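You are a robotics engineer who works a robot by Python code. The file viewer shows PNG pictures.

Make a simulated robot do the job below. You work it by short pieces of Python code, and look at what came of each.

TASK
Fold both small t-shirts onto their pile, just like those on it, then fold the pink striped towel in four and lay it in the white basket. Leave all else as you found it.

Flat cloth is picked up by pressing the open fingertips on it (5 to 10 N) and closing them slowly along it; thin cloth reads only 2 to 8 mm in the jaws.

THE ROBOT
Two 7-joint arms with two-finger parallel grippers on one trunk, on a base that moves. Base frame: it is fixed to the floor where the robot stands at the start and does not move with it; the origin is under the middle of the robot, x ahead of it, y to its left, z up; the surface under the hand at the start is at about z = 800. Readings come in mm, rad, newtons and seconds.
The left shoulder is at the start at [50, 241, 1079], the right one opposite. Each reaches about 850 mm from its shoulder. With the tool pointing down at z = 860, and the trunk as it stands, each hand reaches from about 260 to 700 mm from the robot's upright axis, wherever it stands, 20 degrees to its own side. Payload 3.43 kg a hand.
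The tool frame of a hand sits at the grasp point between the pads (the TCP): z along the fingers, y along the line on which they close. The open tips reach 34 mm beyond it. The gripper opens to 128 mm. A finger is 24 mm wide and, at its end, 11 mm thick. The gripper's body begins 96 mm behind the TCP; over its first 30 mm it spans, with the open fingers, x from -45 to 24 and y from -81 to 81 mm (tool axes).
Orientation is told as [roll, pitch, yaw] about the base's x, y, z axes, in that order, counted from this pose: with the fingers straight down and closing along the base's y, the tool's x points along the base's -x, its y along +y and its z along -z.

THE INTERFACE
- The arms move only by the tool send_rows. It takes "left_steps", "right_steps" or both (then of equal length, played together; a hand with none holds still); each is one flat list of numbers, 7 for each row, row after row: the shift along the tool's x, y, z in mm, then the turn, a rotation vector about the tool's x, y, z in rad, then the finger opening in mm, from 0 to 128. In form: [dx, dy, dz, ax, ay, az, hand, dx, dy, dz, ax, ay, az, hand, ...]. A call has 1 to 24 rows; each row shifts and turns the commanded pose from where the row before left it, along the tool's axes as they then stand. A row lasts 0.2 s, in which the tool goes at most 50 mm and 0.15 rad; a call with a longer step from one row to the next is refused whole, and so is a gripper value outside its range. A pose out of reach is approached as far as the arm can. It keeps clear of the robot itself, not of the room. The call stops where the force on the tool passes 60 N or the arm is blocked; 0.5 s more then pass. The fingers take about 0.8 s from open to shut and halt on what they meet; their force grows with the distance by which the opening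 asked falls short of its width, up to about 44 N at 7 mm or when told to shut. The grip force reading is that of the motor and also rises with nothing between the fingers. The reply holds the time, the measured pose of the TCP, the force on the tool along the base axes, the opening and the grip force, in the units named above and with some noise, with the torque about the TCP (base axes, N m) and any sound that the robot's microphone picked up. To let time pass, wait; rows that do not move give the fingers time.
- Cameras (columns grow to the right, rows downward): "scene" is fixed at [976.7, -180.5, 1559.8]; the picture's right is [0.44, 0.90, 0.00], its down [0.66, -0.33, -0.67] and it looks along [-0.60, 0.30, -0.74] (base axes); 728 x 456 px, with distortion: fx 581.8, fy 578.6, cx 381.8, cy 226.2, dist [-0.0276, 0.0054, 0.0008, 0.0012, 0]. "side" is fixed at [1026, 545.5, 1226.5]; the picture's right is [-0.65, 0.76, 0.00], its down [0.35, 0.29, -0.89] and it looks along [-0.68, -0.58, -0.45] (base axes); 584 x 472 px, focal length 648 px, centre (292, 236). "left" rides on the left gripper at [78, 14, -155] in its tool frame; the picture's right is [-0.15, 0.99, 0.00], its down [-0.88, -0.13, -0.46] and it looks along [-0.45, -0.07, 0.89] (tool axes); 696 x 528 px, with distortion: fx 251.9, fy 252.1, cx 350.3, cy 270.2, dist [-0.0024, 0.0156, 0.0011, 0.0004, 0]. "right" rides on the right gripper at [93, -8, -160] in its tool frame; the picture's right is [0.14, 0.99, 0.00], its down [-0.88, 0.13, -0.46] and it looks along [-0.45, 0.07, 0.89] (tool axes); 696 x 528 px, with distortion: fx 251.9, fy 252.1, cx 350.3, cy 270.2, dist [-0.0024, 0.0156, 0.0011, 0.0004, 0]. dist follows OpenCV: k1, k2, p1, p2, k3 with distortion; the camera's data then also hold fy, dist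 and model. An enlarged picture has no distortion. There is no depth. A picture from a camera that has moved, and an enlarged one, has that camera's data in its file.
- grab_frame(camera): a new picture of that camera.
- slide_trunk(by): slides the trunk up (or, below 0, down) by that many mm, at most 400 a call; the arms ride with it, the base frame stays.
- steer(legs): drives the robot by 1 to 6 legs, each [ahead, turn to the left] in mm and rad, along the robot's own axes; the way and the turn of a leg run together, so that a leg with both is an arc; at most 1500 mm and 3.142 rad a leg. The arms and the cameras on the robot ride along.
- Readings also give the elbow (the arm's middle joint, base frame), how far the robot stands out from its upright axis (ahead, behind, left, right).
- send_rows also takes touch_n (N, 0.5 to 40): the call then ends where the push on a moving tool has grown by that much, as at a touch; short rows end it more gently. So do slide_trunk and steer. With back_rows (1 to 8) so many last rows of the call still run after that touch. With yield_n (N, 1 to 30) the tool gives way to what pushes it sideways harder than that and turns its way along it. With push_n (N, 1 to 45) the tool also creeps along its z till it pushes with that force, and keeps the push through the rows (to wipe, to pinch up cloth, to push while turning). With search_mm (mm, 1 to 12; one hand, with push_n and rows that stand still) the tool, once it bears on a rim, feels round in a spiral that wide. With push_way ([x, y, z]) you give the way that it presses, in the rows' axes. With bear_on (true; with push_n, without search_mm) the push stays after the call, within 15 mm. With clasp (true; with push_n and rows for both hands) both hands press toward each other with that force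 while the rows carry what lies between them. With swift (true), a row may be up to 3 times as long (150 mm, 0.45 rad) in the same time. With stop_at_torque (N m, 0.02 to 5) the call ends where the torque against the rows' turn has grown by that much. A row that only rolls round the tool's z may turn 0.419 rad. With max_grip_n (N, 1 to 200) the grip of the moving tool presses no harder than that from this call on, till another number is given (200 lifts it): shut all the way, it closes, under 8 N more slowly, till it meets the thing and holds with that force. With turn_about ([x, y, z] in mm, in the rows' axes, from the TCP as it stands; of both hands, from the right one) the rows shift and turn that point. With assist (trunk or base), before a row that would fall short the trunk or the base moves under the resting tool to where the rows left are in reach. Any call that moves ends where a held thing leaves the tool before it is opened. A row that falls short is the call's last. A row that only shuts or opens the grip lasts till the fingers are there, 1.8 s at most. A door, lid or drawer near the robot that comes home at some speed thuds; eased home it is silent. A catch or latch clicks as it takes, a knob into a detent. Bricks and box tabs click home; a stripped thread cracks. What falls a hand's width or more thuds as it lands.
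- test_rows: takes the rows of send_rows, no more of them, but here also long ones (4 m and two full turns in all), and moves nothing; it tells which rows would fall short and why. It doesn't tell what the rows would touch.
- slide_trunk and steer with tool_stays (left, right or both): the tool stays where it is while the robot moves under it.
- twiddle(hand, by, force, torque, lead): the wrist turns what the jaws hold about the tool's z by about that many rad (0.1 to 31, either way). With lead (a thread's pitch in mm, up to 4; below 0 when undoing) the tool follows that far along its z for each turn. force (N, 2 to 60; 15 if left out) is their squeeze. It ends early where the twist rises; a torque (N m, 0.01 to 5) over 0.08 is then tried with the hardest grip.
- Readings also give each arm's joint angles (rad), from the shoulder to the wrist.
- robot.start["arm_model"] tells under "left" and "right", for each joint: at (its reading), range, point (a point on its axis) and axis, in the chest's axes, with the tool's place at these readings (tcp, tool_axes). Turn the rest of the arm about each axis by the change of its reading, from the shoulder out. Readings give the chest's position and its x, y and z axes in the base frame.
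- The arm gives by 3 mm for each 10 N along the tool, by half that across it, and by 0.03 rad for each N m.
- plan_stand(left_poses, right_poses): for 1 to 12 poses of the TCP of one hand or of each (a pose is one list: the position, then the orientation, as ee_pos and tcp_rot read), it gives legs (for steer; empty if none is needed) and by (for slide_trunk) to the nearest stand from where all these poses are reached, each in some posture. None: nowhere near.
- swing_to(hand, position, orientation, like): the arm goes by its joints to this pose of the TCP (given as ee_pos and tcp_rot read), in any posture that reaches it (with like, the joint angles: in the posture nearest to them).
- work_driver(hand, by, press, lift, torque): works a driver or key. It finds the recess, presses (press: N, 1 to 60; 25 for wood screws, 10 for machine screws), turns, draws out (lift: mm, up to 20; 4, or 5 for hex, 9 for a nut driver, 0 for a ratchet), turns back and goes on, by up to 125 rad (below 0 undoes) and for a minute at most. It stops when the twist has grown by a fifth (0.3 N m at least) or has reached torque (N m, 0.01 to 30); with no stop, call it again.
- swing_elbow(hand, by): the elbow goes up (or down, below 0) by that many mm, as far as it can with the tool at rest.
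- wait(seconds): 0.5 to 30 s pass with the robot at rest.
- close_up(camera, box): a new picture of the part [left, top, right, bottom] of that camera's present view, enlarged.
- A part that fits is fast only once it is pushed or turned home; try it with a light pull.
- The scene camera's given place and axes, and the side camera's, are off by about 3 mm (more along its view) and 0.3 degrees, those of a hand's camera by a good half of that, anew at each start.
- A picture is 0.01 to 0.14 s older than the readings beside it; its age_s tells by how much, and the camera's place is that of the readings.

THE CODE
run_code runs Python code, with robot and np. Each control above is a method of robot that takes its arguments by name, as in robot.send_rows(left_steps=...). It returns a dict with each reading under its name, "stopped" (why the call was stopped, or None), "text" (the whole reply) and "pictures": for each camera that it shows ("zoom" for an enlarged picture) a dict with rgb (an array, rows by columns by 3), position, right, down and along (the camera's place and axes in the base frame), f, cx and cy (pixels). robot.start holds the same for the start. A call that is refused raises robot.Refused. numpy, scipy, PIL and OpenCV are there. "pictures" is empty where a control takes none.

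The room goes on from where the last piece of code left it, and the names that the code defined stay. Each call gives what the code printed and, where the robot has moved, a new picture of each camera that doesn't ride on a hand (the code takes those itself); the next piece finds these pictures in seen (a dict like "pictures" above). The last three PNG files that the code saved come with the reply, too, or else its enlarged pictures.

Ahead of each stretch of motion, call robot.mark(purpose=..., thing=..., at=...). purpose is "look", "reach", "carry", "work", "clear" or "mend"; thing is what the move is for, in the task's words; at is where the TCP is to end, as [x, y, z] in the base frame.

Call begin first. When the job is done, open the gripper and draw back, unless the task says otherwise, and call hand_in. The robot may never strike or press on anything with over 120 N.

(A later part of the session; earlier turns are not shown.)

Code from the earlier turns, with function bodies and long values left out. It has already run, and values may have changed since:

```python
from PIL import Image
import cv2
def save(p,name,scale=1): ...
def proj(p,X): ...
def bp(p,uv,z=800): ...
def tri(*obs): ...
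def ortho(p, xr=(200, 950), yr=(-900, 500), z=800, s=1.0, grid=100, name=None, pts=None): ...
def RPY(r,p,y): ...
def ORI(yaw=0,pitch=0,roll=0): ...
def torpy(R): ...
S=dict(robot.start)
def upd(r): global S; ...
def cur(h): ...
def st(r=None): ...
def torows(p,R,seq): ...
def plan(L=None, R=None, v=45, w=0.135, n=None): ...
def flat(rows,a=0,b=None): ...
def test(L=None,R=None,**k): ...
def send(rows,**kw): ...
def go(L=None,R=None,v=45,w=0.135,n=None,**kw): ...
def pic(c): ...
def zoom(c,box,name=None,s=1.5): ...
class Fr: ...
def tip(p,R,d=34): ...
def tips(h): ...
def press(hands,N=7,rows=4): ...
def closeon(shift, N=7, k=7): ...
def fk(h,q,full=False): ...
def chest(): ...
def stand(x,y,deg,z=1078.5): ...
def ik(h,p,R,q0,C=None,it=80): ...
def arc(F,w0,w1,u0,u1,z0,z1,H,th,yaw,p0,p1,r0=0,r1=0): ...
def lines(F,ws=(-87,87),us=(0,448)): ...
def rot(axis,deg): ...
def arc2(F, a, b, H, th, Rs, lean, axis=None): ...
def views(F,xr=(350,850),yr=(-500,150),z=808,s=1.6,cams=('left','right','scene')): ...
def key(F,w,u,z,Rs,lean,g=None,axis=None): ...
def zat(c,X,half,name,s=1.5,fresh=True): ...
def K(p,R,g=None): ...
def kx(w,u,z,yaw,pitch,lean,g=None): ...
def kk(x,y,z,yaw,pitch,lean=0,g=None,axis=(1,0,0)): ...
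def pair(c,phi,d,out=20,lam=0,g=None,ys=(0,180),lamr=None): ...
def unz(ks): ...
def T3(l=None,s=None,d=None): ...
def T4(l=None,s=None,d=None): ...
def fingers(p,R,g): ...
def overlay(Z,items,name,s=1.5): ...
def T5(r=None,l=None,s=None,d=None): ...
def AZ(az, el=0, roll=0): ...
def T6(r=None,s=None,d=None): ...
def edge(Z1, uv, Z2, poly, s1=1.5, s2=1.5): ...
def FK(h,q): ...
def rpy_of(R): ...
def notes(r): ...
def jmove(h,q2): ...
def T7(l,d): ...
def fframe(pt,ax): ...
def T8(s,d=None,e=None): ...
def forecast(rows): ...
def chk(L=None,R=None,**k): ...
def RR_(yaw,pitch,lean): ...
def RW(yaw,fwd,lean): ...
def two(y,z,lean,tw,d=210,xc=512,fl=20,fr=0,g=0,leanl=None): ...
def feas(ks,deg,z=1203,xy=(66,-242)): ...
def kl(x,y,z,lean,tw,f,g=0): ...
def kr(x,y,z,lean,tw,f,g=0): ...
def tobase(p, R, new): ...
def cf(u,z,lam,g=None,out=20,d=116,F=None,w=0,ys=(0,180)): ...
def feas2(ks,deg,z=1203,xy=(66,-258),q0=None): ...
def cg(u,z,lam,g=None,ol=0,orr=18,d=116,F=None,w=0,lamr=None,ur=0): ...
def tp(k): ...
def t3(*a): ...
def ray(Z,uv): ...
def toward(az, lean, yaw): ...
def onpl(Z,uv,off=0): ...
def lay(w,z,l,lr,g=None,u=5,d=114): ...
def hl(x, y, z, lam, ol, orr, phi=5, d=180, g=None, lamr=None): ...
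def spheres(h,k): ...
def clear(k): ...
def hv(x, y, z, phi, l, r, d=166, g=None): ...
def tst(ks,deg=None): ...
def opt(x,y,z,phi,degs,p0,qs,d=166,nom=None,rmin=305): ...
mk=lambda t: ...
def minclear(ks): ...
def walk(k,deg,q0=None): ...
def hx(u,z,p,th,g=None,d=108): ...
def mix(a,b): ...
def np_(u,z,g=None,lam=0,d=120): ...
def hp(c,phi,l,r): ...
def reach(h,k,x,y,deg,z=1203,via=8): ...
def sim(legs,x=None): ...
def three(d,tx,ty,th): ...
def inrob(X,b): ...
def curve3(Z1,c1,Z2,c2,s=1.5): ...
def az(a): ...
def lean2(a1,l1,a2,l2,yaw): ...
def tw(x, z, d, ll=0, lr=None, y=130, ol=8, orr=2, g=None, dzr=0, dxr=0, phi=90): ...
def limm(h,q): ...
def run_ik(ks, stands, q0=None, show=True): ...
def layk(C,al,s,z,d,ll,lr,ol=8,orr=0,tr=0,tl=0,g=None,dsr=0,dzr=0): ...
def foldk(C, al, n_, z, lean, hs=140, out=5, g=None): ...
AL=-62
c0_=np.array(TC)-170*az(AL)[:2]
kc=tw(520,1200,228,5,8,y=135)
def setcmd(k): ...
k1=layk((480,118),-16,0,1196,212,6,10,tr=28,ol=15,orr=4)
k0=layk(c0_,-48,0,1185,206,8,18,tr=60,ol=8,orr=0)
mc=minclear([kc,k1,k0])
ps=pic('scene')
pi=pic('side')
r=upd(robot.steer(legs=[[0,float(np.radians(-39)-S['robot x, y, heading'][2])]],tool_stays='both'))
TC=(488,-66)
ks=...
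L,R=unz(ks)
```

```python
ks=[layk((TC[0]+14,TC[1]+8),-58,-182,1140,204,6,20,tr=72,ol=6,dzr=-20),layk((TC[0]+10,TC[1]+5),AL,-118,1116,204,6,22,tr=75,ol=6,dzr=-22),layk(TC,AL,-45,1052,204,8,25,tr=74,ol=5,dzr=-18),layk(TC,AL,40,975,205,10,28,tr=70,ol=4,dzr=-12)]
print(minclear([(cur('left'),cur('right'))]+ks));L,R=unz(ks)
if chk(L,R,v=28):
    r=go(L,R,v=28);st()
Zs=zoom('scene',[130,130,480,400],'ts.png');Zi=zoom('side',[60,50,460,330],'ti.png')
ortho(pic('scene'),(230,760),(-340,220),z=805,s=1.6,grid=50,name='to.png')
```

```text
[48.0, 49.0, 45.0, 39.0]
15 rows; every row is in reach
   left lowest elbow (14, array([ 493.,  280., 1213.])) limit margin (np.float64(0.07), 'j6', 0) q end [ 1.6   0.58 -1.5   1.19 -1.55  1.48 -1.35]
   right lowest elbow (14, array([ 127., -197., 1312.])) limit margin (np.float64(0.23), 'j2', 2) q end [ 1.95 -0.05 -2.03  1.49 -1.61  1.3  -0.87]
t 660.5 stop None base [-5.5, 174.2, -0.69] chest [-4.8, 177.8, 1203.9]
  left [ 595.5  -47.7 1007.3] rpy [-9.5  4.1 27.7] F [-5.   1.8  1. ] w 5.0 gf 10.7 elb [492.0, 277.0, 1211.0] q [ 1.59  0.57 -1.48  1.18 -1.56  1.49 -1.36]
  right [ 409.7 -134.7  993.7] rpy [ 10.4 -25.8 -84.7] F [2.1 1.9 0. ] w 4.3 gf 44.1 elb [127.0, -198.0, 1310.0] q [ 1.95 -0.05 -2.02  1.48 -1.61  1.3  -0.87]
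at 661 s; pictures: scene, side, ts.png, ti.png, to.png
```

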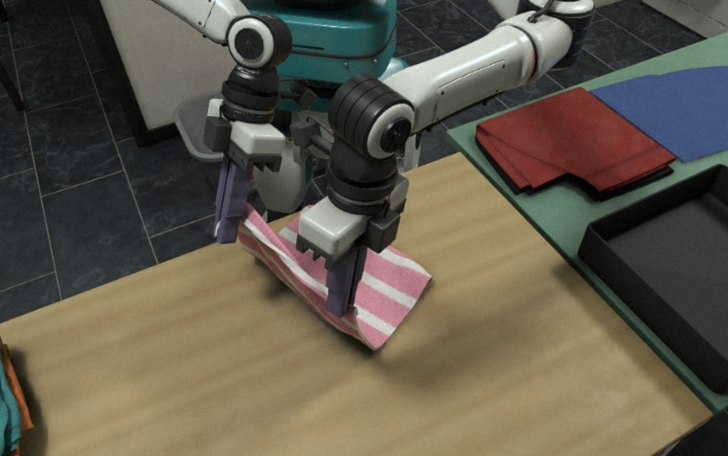

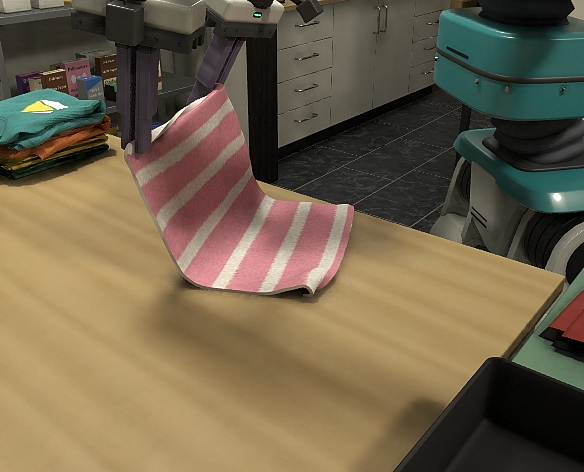

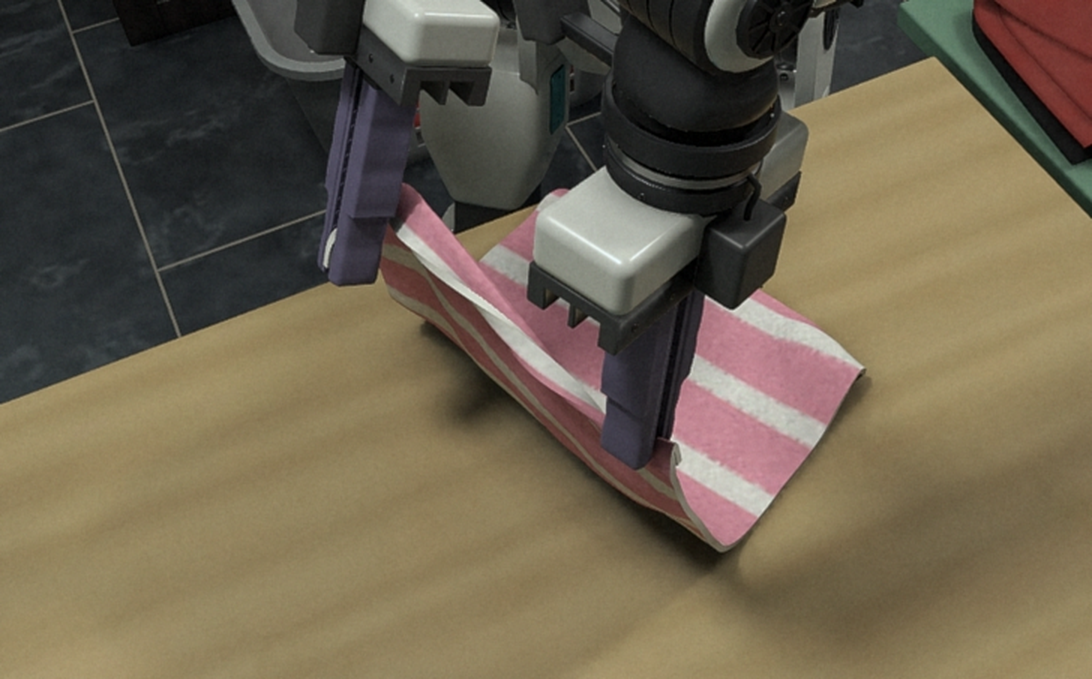

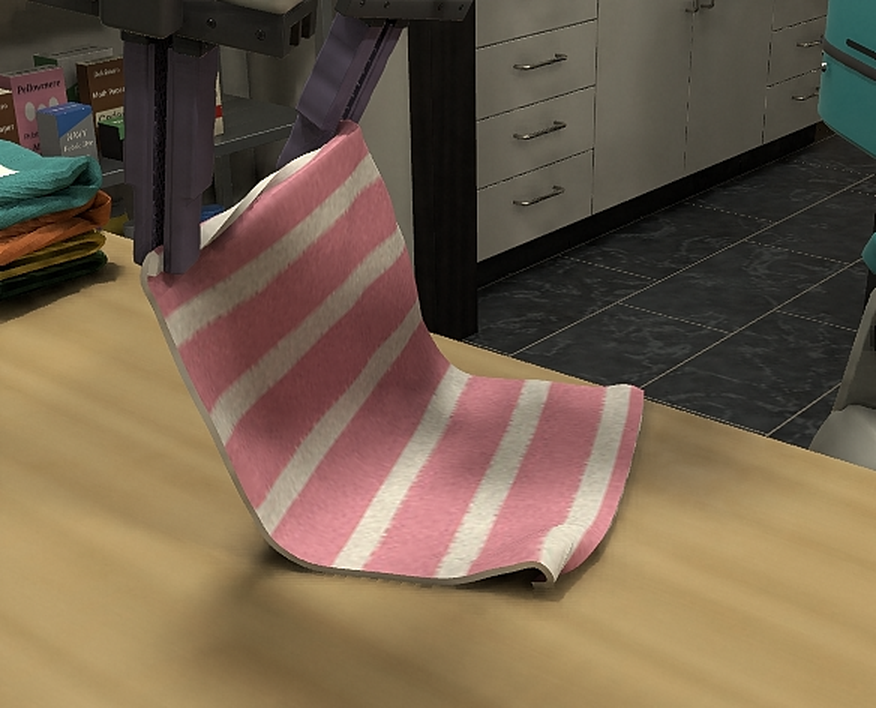

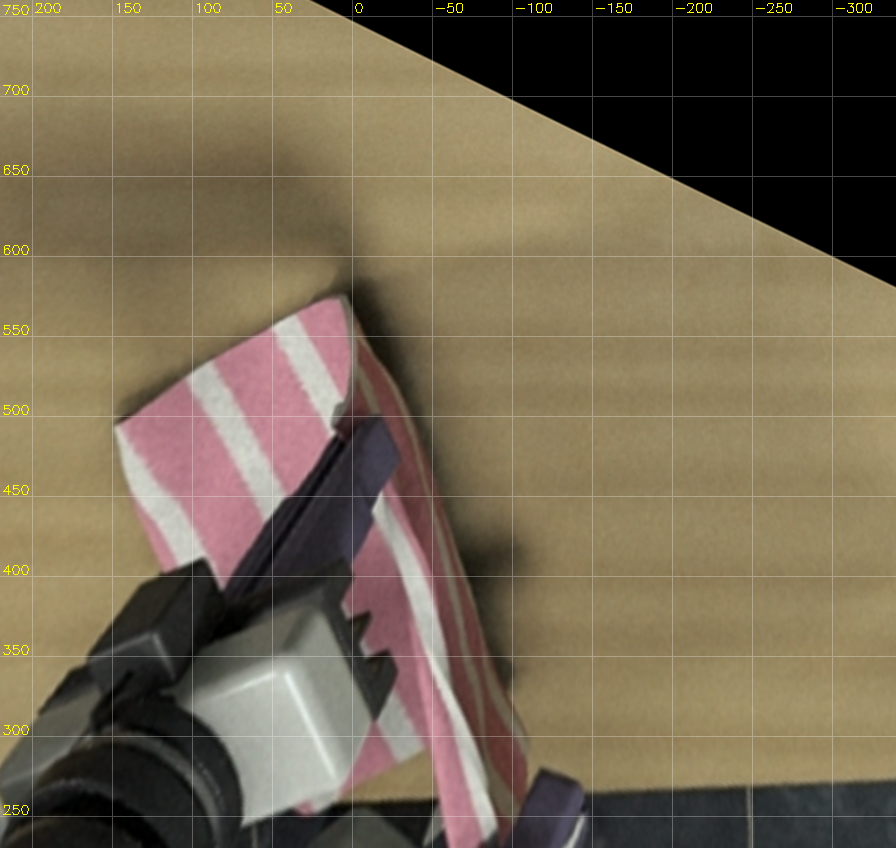

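```python
TC=(497,-62)
ks=[layk(TC,AL,110,915,207,20,32,tr=62,ol=2,orr=-4,dzr=-8),layk(TC,AL,160,868,209,29,34,tr=55,ol=-2,orr=-8,dzr=-8),layk(TC,AL,176,824,210,32,34,tr=50,ol=-4,orr=-10,dzr=-10)]
print(minclear([(cur('left'),cur('right'))]+ks));L,R=unz(ks);chk(L,R,v=25)
for ol,orr in [(0,-4),(2,0)]:
    k=layk(TC,AL,176,824,210,32,36,tr=55,ol=ol,orr=orr,dzr=-10);print(clear(k));run_ik([k],[(-4.7,178,-39.4,1204)])
```

```text
[27.0, 16.0, 6.0]
9 rows; every row is in reach
   left lowest elbow (8, array([ 462.,  213., 1124.])) limit margin (np.float64(0.59), 'j6', 0) q end [ 1.3   0.33 -1.56  0.81 -1.87  0.79 -1.41]
   right lowest elbow (8, array([ 173., -131., 1151.])) limit margin (np.float64(0.07), 'j2', 8) q end [ 1.43 -0.33 -2.25  0.54 -1.75  1.16 -1.01]
33.0
l 0/0.73j4 e0.8
r 0/0.18j2 e0.8
46.0
l 0/0.70j4 e0.7
r 0/0.24j2 e0.9
at 661 s; pictures: scene, side
```

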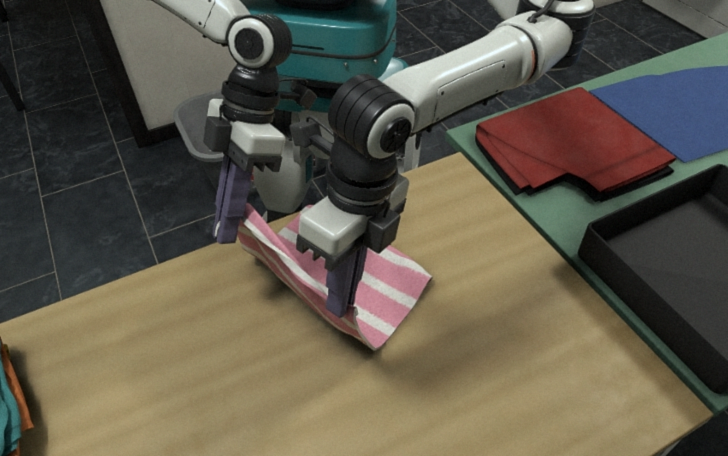

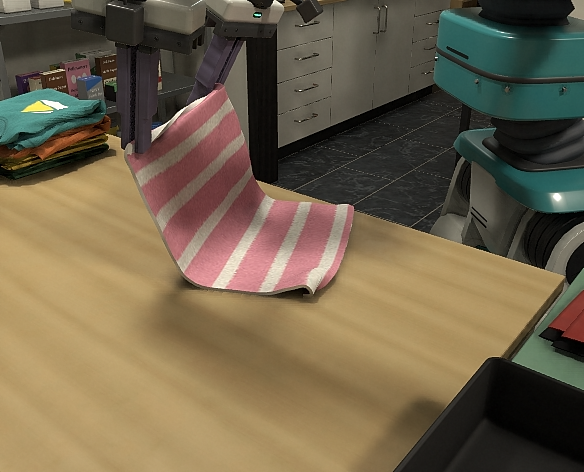

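```python
ks=[layk(TC,AL,110,915,206,20,32,tr=64,ol=3,orr=0,dzr=-8),layk(TC,AL,160,868,207,26,35,tr=58,ol=2,orr=-1,dzr=-8),layk(TC,AL,176,824,208,28,36,tr=55,ol=1,orr=-2,dzr=-8)]
mc=minclear([(cur('left'),cur('right'))]+ks);print(mc);L,R=unz(ks)
if chk(L,R,v=24) and min(mc)>10:
    r=go(L,R,v=24);st()
Zi=zoom('side',[20,90,420,330],'ti.png')
PL=pic('left');PR=pic('right');Image.fromarray(np.hstack([PL['rgb'],PR['rgb']])).save('lr.png')
ortho(pic('scene'),(230,760),(-340,220),z=805,s=1.6,grid=50,name='to.png')
```

```text
[35.0, 35.0, 33.0]
9 rows; every row is in reach
   left lowest elbow (8, array([ 451.,  189., 1125.])) limit margin (np.float64(0.56), 'j4', 8) q end [ 1.3   0.25 -1.48  0.6  -1.69  0.88 -1.62]
   right lowest elbow (8, array([ 161., -173., 1178.])) limit margin (np.float64(0.21), 'j2', 8) q end [ 1.53 -0.19 -2.26  0.86 -1.85  1.05 -0.82]
t 663.1 stop None base [-5.5, 174.2, -0.69] chest [-4.8, 178.0, 1205.2]
  left [ 663.9 -154.9  854.7] rpy [-28.2   1.1  28.1] F [-6.5  1.9  0.6] w 5.0 gf 10.7 elb [450.0, 189.0, 1125.0] q [ 1.3   0.24 -1.47  0.6  -1.7   0.88 -1.62]
  right [ 479.6 -247.9  843.8] rpy [  20.7  -30.5 -101.7] F [3.  2.8 0.2] w 4.0 gf 44.3 elb [156.0, -179.0, 1165.0] q [ 1.47 -0.16 -2.14  0.85 -1.97  1.11 -0.85]
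at 663 s; pictures: scene, side, ti.png, lr.png, to.png
```

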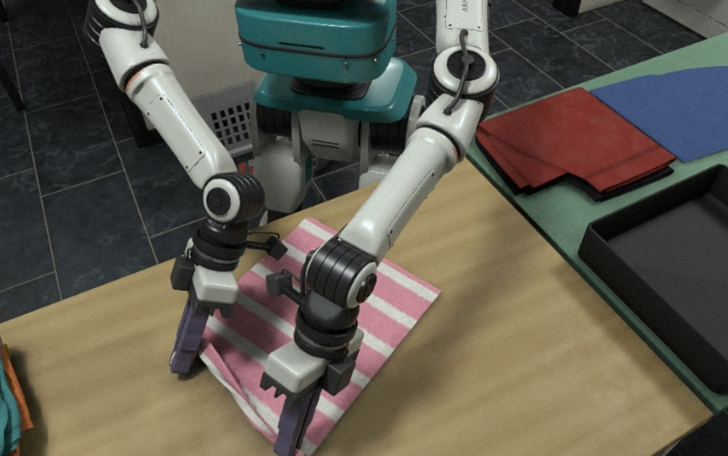

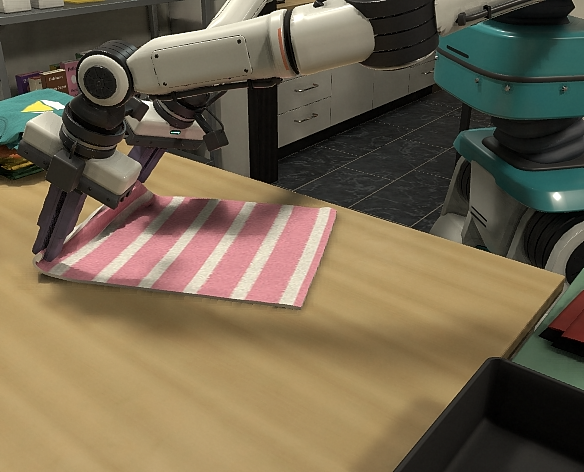

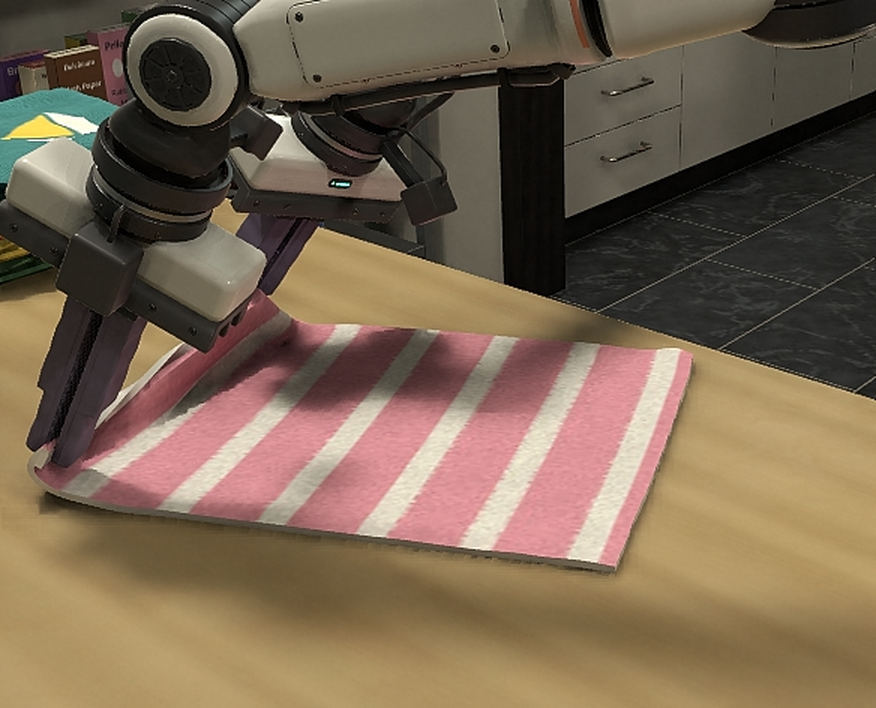

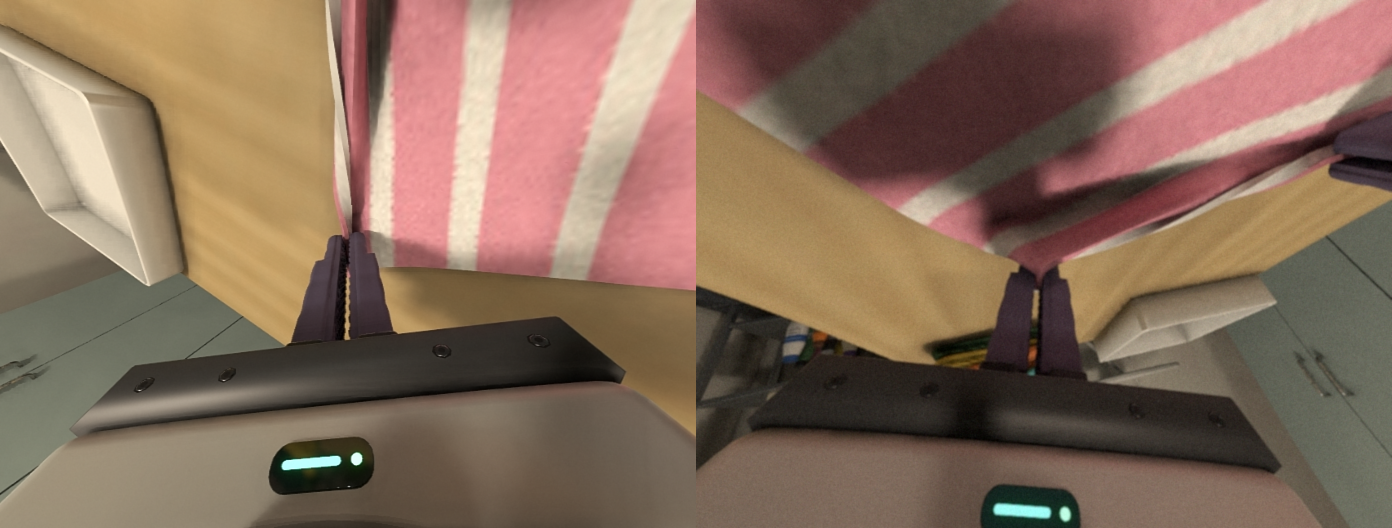

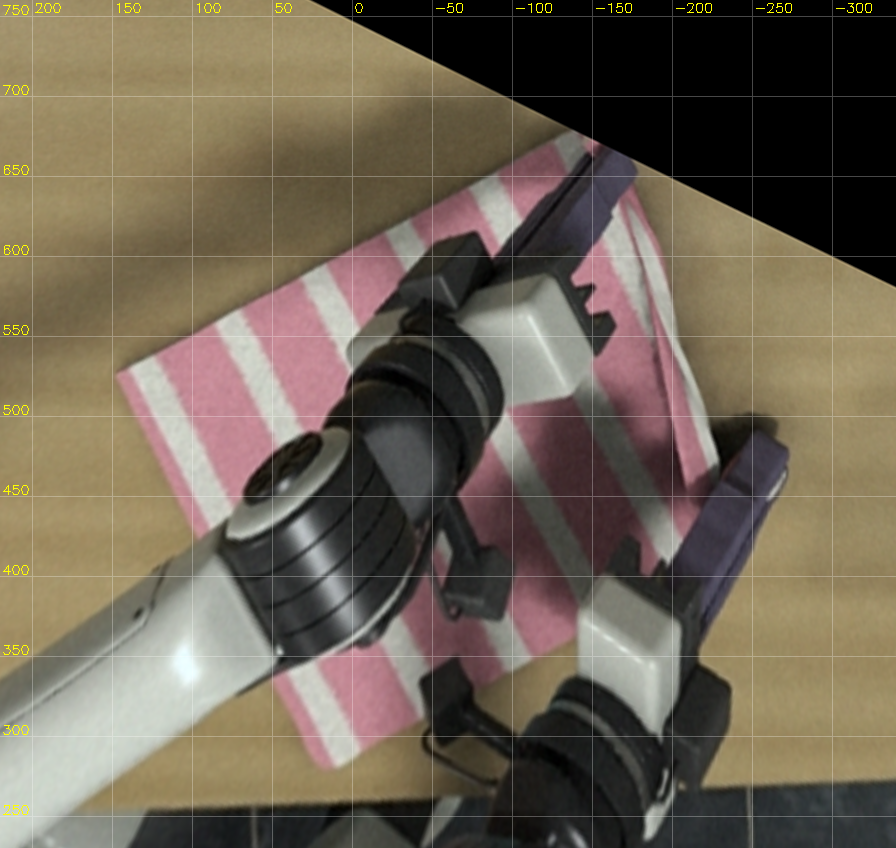

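```python
def wg(k,gl,gr): return ((k[0][0],k[0][1],gl),(k[1][0],k[1][1],gr))
ks=[wg(layk(TC,AL,184,828,216,28,36,tr=55,ol=1,orr=-2,dzr=-2),36,56),wg(layk(TC,AL,192,868,230,28,34,tr=50,ol=1,orr=0),36,56),wg(layk(TC,AL,110,960,250,14,18,tr=25,ol=5,orr=4),36,40)]
mc=minclear([(cur('left'),cur('right'))]+ks);print(mc);L,R=unz(ks)
if chk(L,R,v=40,n=[3,2,0]) and min(mc)>10:
    robot.mark(purpose='clear',thing='pink striped towel',at=[550,-160,995])
    r=go(L,R,v=40,n=[3,2,0]);st()
Zi=zoom('side',[0,90,400,330],'ti.png')
PL=pic('left');PR=pic('right');PS=pic('scene')
Image.fromarray(np.hstack([ortho(p,(230,760),(-360,200),z=805,s=1.2,grid=50) for p in(PL,PR)])).save('lr.png')
ortho(PS,(230,760),(-360,200),z=805,s=1.6,grid=50,name='to.png')
```

```text
[32.0, 38.0, 55.0]
10 rows; every row is in reach
   left lowest elbow (0, array([ 447.,  184., 1126.])) limit margin (np.float64(0.39), 'j4', 4) q end [ 1.55  0.35 -1.43  0.68 -1.58  1.4  -1.64]
   right lowest elbow (0, array([ 155., -181., 1167.])) limit margin (np.float64(0.25), 'j2', 0) q end [ 1.76  0.14 -1.82  1.27 -1.64  1.33 -0.45]
t 665.6 stop None base [-5.5, 174.2, -0.69] chest [-4.5, 177.7, 1205.2]
  left [660.2 -90.2 993.6] rpy [-14.3   4.9  28.5] F [-1.4  1.   0.8] w 36.0 gf 0.0 elb [474.0, 214.0, 1203.0] q [ 1.56  0.36 -1.44  0.69 -1.58  1.4  -1.63]
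  right [ 429.8 -210.7  991.9] rpy [  17.9   -3.8 -128.2] F [-1.3  0.5 -0.8] w 40.3 gf 0.0 elb [101.0, -254.0, 1258.0] q [ 1.76  0.14 -1.82  1.28 -1.64  1.33 -0.45]
at 666 s; pictures: scene, side, ti.png, lr.png, to.png
```

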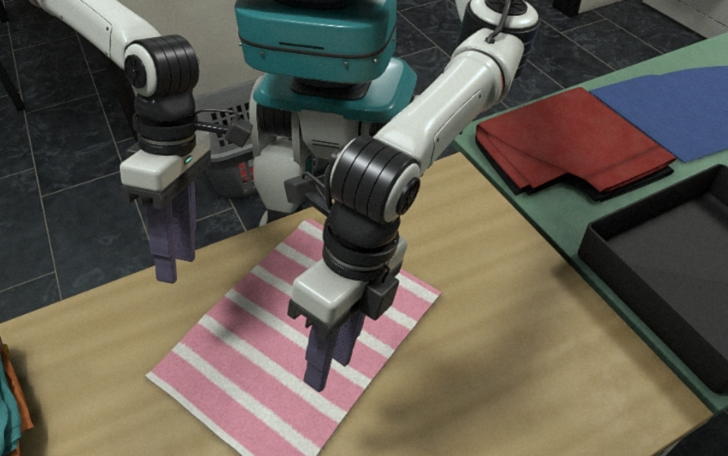

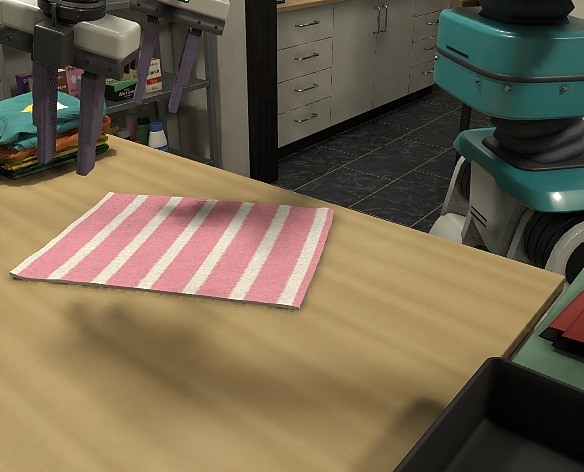

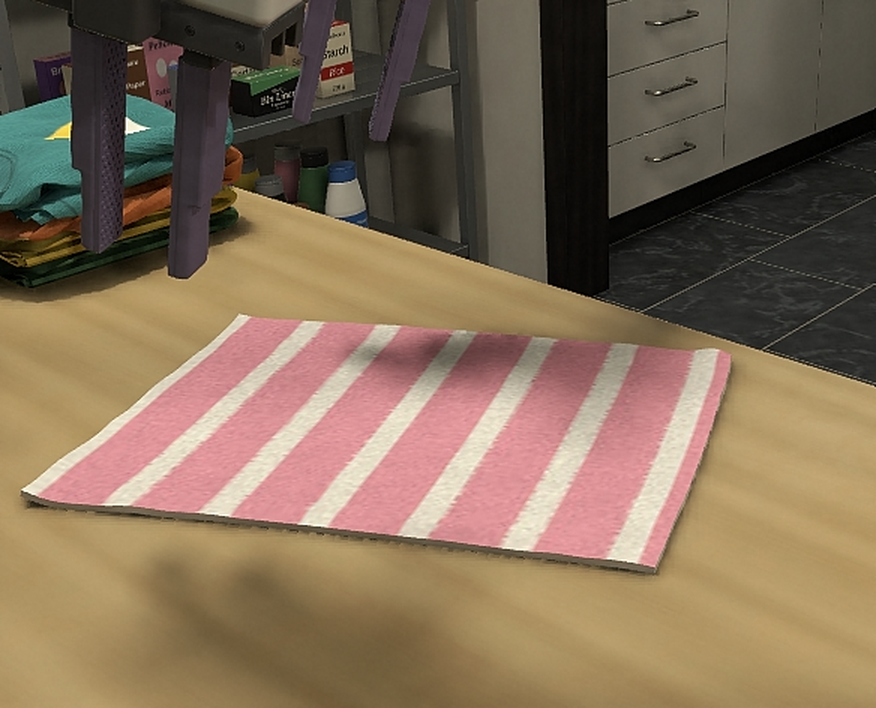

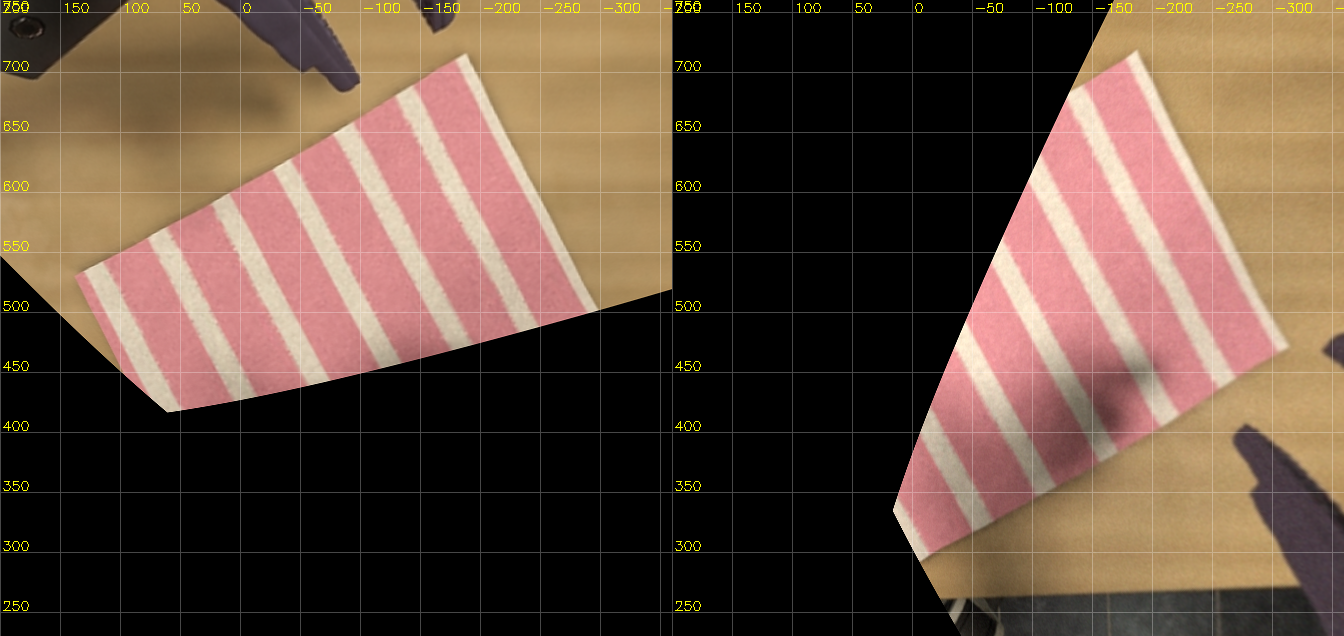

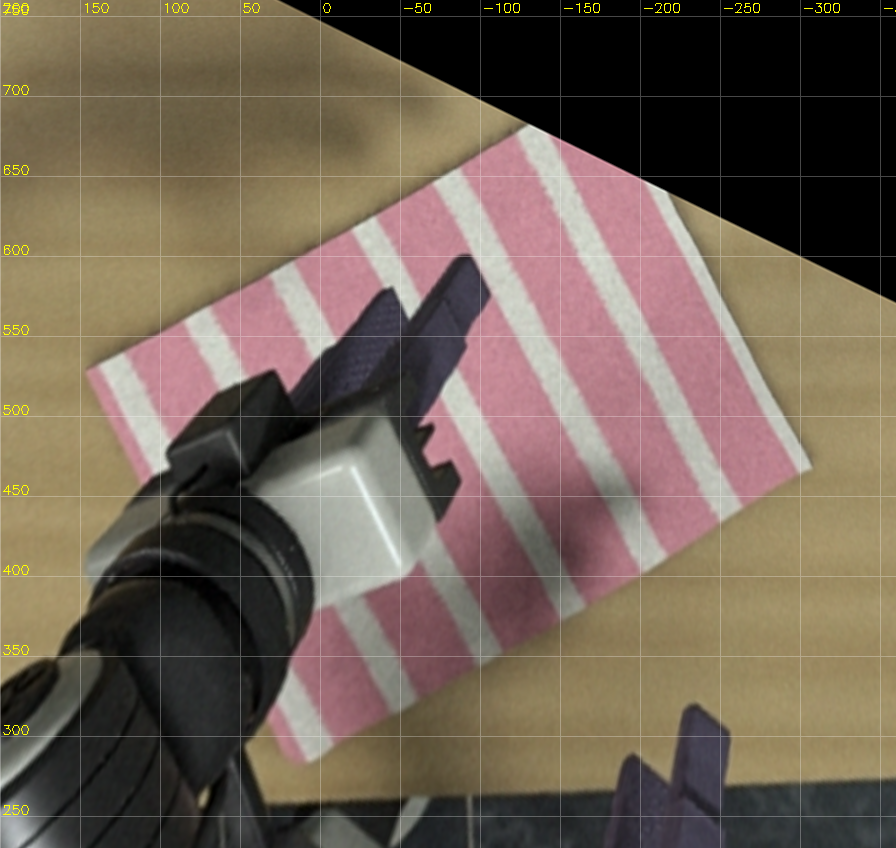

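```python
zat('scene',(290,15,805),30,'ts.png');zat('side',(290,15,805),28,'ti.png')
TC=(499.5,-88);AL=-61.3
for S2 in [(66,-250,22),(66,-220,22),(66,-240,28),(80,-240,18),(66,-200,15)]:
  for z in (1204,):
    print(S2,z)
    ks=[foldk(TC,AL,-125,806,9,hs=150),foldk(TC,AL,0,930,2,hs=150),foldk(TC,AL,115,822,0,hs=150)]
    run_ik(ks,[(*S2,z)]*3)
```

```text
(66, -250, 22) 1204
l 0/0.20j4 e2.3 | 0/0.49j6 e1.9 | 0/0.66j6 e1.2
r 0/0.27j4 e2.2 | 0/0.67j3 e1.7 | 0/0.67j3 e0.9
(66, -220, 22) 1204
l 0/0.20j4 e2.3 | 0/0.47j6 e1.9 | 0/0.65j6 e1.3
r 0/0.22j4 e2.3 | 0/0.64j3 e1.8 | 0/0.65j3 e1.0
(66, -240, 28) 1204
l 0/0.28j4 e2.2 | 0/0.48j6 e1.8 | 0/0.64j6 e1.1
r 0/0.17j4 e2.3 | 0/0.61j3 e1.9 | 0/0.62j3 e1.2
(80, -240, 18) 1204
l 0/0.10j4 e2.4 | 0/0.49j6 e2.0 | 0/0.67j6 e1.4
r 0/0.27j4 e2.2 | 0/0.68j3 e1.7 | 0/0.65j2 e0.9
(66, -200, 15) 1204
l 0/0.13j4 e2.4 | 0/0.47j6 e2.0 | 0/0.66j6 e1.4
r 0/0.29j4 e2.2 | 0/0.68j3 e1.7 | 0/0.64j2 e0.9
at 666 s; pictures: ts.png, ti.png
```

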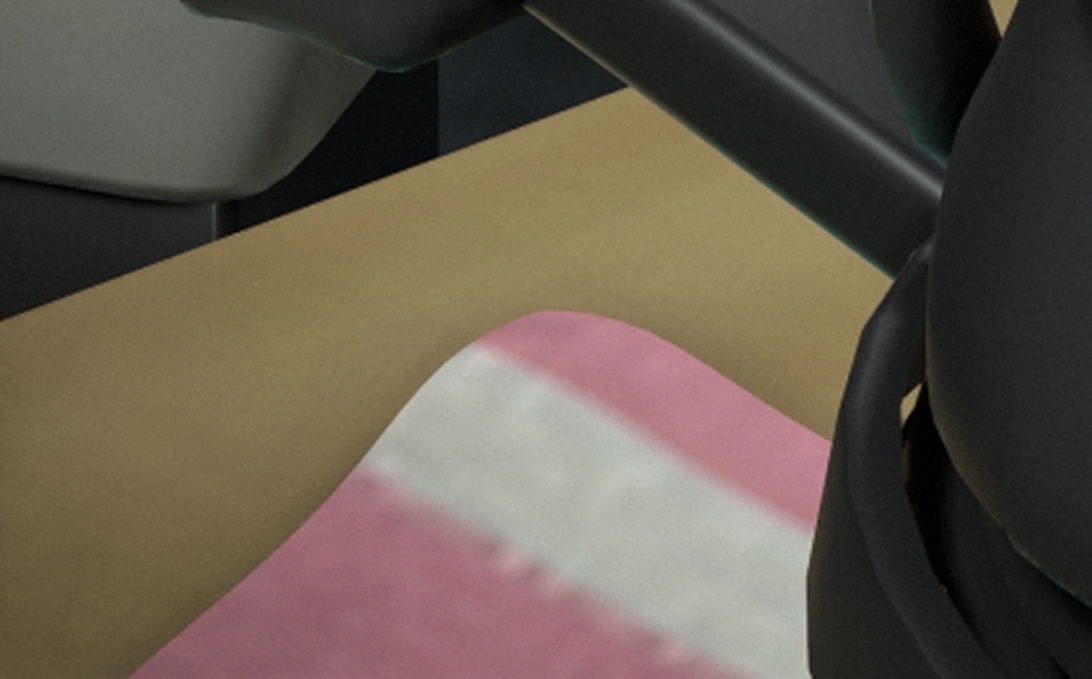

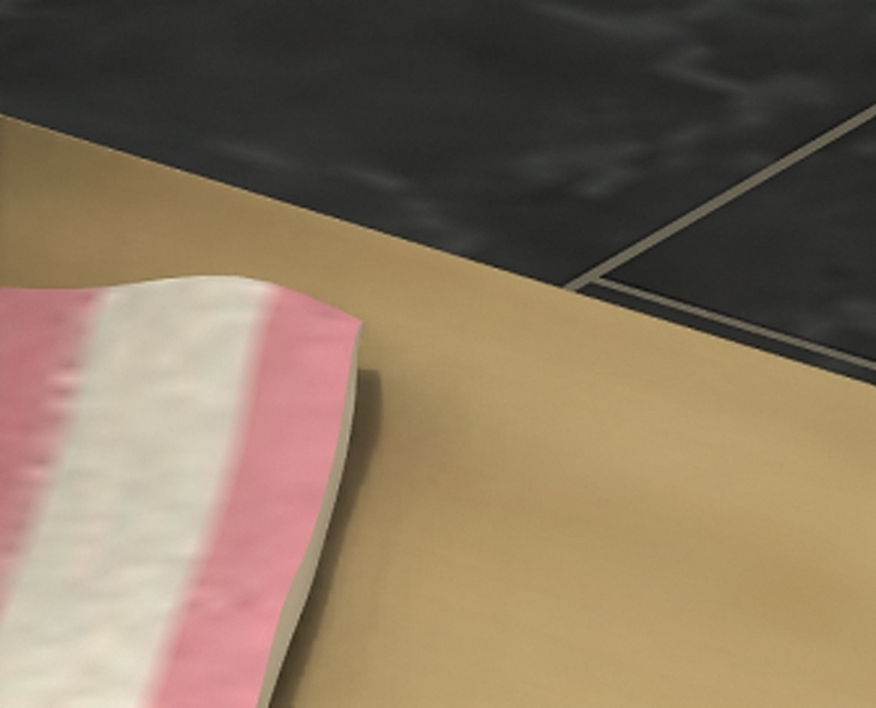

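```python
S2=(66,-250,23)
kh=foldk(TC,AL,-112,965,9,hs=150,g=36)
kk=tuple(tobase(t[0],t[1],S2)+(t[2],) for t in kh)
mc=minclear([(cur('left'),cur('right')),kk]);print(mc,[t[0].round() for t in kk]);L,R=unz([kk]);chk(L,R)
x0=(S['chest position'][0],S['chest position'][1],S['robot x, y, heading'][2])
from scipy.optimize import fsolve
def fwd(legs,x):
    x,y,h=x
    for d,t in legs:
        if abs(t)<1e-6:x+=d*np.cos(h);y+=d*np.sin(h)
        else:x+=d/t*(np.sin(h+t)-np.sin(h));y-=d/t*(np.cos(h+t)-np.cos(h))
        h+=t
    return np.array([x,y,h])
def mk(p):
    h1=p[0];return [[50.,h1-x0[2]],[p[1],0.],[190.,np.radians(S2[2])-h1]]
p=fsolve(lambda p:fwd(mk(p),x0)[:2]-S2[:2],[-1.8,300]);legs=[[float(a),float(b)] for a,b in mk(p)];print(legs);sim(legs)
```

```text
[55.0] [array([327.,  61., 998.]), array([ 158., -193.,  998.])]
9 rows; every row is in reach
   left lowest elbow (0, array([ 489.,  259., 1200.])) limit margin (np.float64(0.13), 'j4', 8) q end [ 1.59  0.75 -1.48  2.38 -1.66  1.57  0.17]
   right lowest elbow (8, array([-139., -346., 1257.])) limit margin (np.float64(0.19), 'j4', 8) q end [ 1.88  1.   -1.81  2.32 -1.55  1.34 -0.34]
[[50.0, -1.100376732464202], [291.06914940780354, 0.0], [190.0, 2.1918024604228976]]
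11 133 -102.6
-52 -151 -102.6
66 -250 23.0
at 666 s; pictures: scene, side
```

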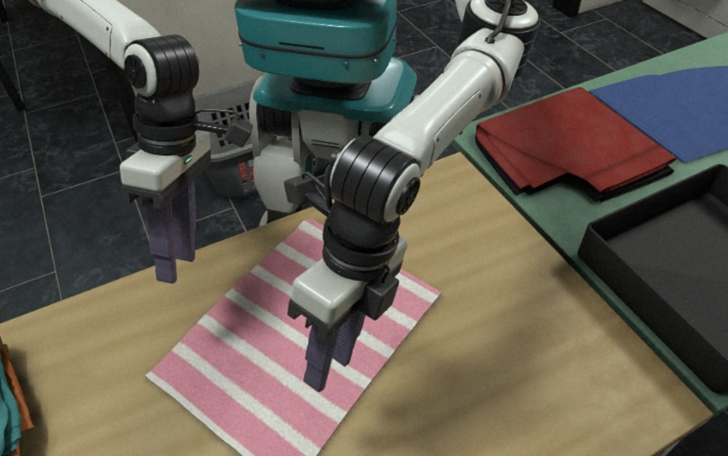

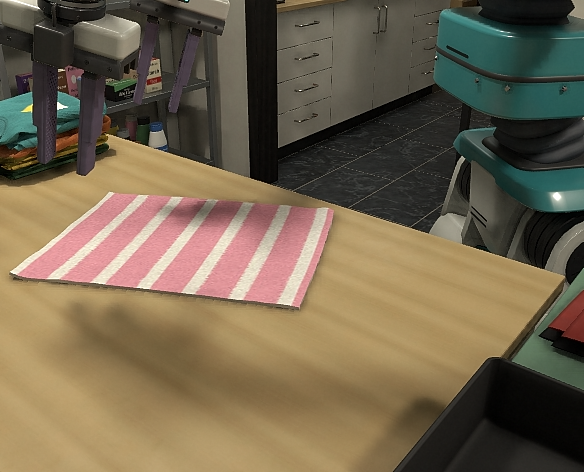

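```python
robot.mark(purpose='reach',thing='pink striped towel, near long edge',at=[float(v) for v in (kh[0][0]+kh[1][0])/2])
r=go(L,R);notes(r)
if not r['stopped']:
    r=upd(robot.steer(legs=legs));notes(r)
st()
PL=pic('left');PR=pic('right');PS=pic('scene')
Image.fromarray(np.hstack([ortho(p,(230,760),(-360,200),z=805,s=1.2,grid=50) for p in(PL,PR)])).save('lr.png')
```

```text
! left joints allow a turn about the tool's z of: [3.142, -2.793]
  ! right joints allow a turn about the tool's z of: [3.316, -2.618]
  ! stops so far: 3
  ! stops so far: 3
  ! cut short: leg 3
t 678.8 stop None base [64.2, -259.6, 0.401] chest [66.7, -257.0, 1205.0]
  left [323.  -16.1 998.3] rpy [ -9.    4.9 118.5] F [-1.1  2.8 -0.6] w 36.0 gf 0.0 elb [163.0, 260.0, 1216.0] q [ 1.61  0.75 -1.5   2.38 -1.65  1.56  0.16]
  right [ 470.6 -286.1  996.8] rpy [  9.4   5.2 -61.3] F [-1.  -1.3 -1.3] w 36.3 gf 0.0 elb [466.0, -622.0, 1259.0] q [ 1.9   1.   -1.83  2.33 -1.56  1.32 -0.34]
at 679 s; pictures: scene, side, lr.png
```

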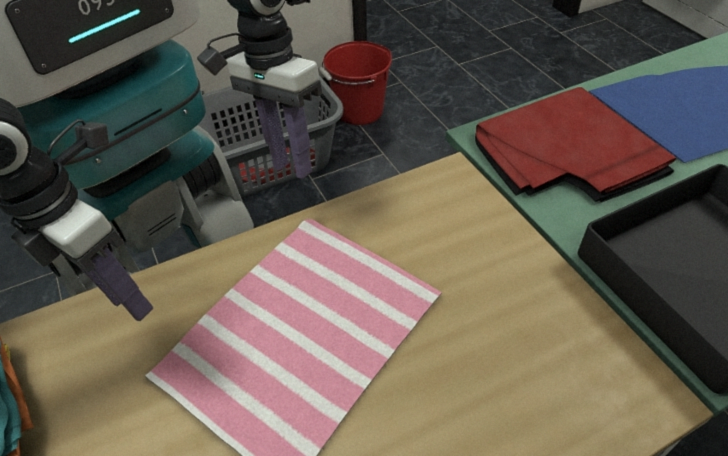

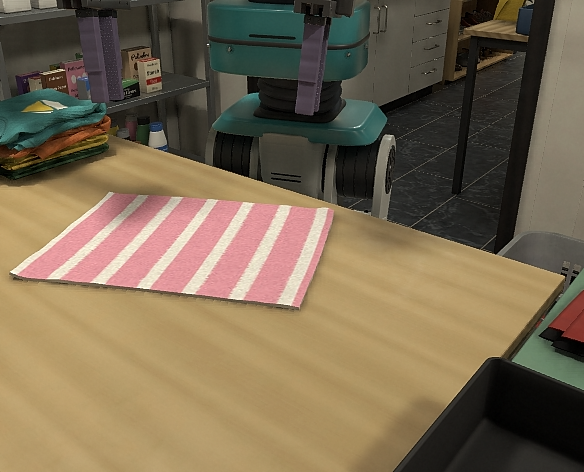

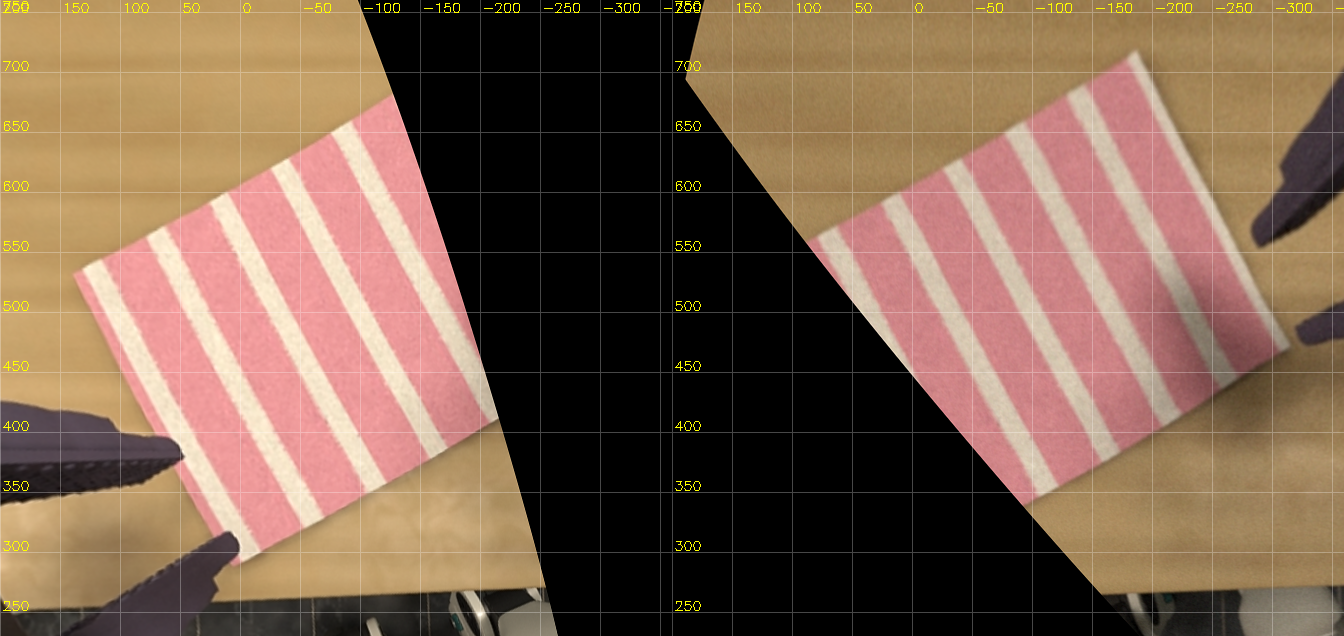

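```python
def fortho(p,F,wr=(-180,180),ur=(-230,230),z=805,s=1.5,grid=50,name=None):
    ws=np.arange(wr[1],wr[0],-1/s);us=np.arange(ur[1],ur[0],-1/s);U,W=np.meshgrid(us,ws)
    o=np.array(F(0,0,z));X=o+W[...,None]*np.array(F.w)+U[...,None]*np.array(F.u)
    uv=proj(p,X).astype(np.float32);im=cv2.remap(np.ascontiguousarray(p['rgb']).astype(np.uint8),uv[...,0],uv[...,1],cv2.INTER_CUBIC)
    if grid:
        ov=im.copy()
        for w in range(int(np.ceil(wr[0]/grid))*grid,int(wr[1])+1,grid): r=int(round((wr[1]-w)*s));cv2.line(ov,(0,r),(im.shape[1],r),(0,0,0),1);cv2.putText(im,str(w),(2,r-2),0,.45,(255,255,0),1);cv2.putText(ov,str(w),(2,r-2),0,.45,(255,255,0),1)
        for u in range(int(np.ceil(ur[0]/grid))*grid,int(ur[1])+1,grid): c=int(round((ur[1]-u)*s));cv2.line(ov,(c,0),(c,im.shape[0]),(0,0,0),1);cv2.putText(im,str(u),(c+2,12),0,.45,(255,255,0),1);cv2.putText(ov,str(u),(c+2,12),0,.45,(255,255,0),1)
        im=cv2.addWeighted(im,.7,ov,.3,0)
    if name:Image.fromarray(im).save(name)
    return im
TF=Fr((500,-87.5),28.7);print(TF.w,TF.u)
Image.fromarray(np.hstack([fortho(p,TF) for p in(PL,PR)])).save('lr.png')
def edges(p,F,z=805):
    im=fortho(p,F,z=z,s=2,grid=0).astype(int);m=(im[...,2]>im[...,1]*.80)&(im.sum(2)>200)
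    for u in(170,150,75,0,-75,-150,-170):
        col=np.nonzero(m[:,int((230-u)*2)])[0]
        col=col[(col>60)&(col<660)]
        if len(col):print(u,180-col.max()/2,180-col.min()/2,end=' | ')
    print()
edges(PL,TF);edges(PR,TF);edges(PS,TF)
```

```text
[0.87714616 0.4802235 ] [-0.4802235   0.87714616]
Traceback (most recent call last):
  File "code287", line 13, in <module>
    Image.fromarray(np.hstack([fortho(p,TF) for p in(PL,PR)])).save('lr.png')
                               ~~~~~~^^^^^^
  File "code287", line 3, in fortho
    o=np.array(F(0,0,z));X=o+W[...,None]*np.array(F.w)+U[...,None]*np.array(F.u)
                           ~^~~~~~~~~~~~~~~~~~~~~~~~~~
ValueError: operands could not be broadcast together with shapes (3,) (540,690,2)
at 679 s; pictures: none, as the robot has not moved
```

```python
def fortho(p,F,wr=(-180,180),ur=(-230,230),z=805,s=1.5,grid=50,name=None):
    ws=np.arange(wr[1],wr[0],-1/s);us=np.arange(ur[1],ur[0],-1/s);U,W=np.meshgrid(us,ws)
    o=np.array(F(0,0,z));X=o+W[...,None]*(np.array(F(1,0,z))-o)+U[...,None]*(np.array(F(0,1,z))-o)
    uv=proj(p,X).astype(np.float32);im=cv2.remap(np.ascontiguousarray(p['rgb']).astype(np.uint8),uv[...,0],uv[...,1],cv2.INTER_CUBIC)
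    if grid:
        ov=im.copy()
        for w in range(int(np.ceil(wr[0]/grid))*grid,int(wr[1])+1,grid): r=int(round((wr[1]-w)*s));cv2.line(ov,(0,r),(im.shape[1],r),(0,0,0),1);cv2.putText(im,str(w),(2,r-2),0,.45,(255,255,0),1);cv2.putText(ov,str(w),(2,r-2),0,.45,(255,255,0),1)
        for u in range(int(np.ceil(ur[0]/grid))*grid,int(ur[1])+1,grid): c=int(round((ur[1]-u)*s));cv2.line(ov,(c,0),(c,im.shape[0]),(0,0,0),1);cv2.putText(im,str(u),(c+2,12),0,.45,(255,255,0),1);cv2.putText(ov,str(u),(c+2,12),0,.45,(255,255,0),1)
        im=cv2.addWeighted(im,.7,ov,.3,0)
    if name:Image.fromarray(im).save(name)
    return im
Image.fromarray(np.hstack([fortho(p,TF) for p in(PL,PR)])).save('lr.png')
def edges(p,F,z=805):
    im=fortho(p,F,z=z,s=2,grid=0).astype(int);m=(im[...,2]>im[...,1]*.80)&(im.sum(2)>260)
    for u in(170,150,75,0,-75,-150,-170):
        col=np.nonzero(m[:,int((230-u)*2)])[0]
        col=col[(col>60)&(col<660)]
        if len(col):print(u,180-col.max()/2,180-col.min()/2,end=' | ')
    print()
edges(PL,TF);edges(PR,TF);edges(PS,TF)
```

```text
170 -141.5 137.5 | 150 -141.0 136.5 | 75 -142.0 135.0 | 0 -141.5 135.5 | -75 -114.0 137.5 | 
75 -136.5 135.5 | 0 -144.5 135.5 | -75 -141.5 137.5 | -150 -133.5 140.0 | -170 -133.5 142.0 | 
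170 -144.0 137.5 | 150 -143.0 138.0 | 75 -144.0 137.0 | 0 -143.5 136.5 | -75 -140.0 139.0 | -150 -133.0 104.5 | -170 -134.5 76.5 |
at 679 s; pictures: lr.png
```

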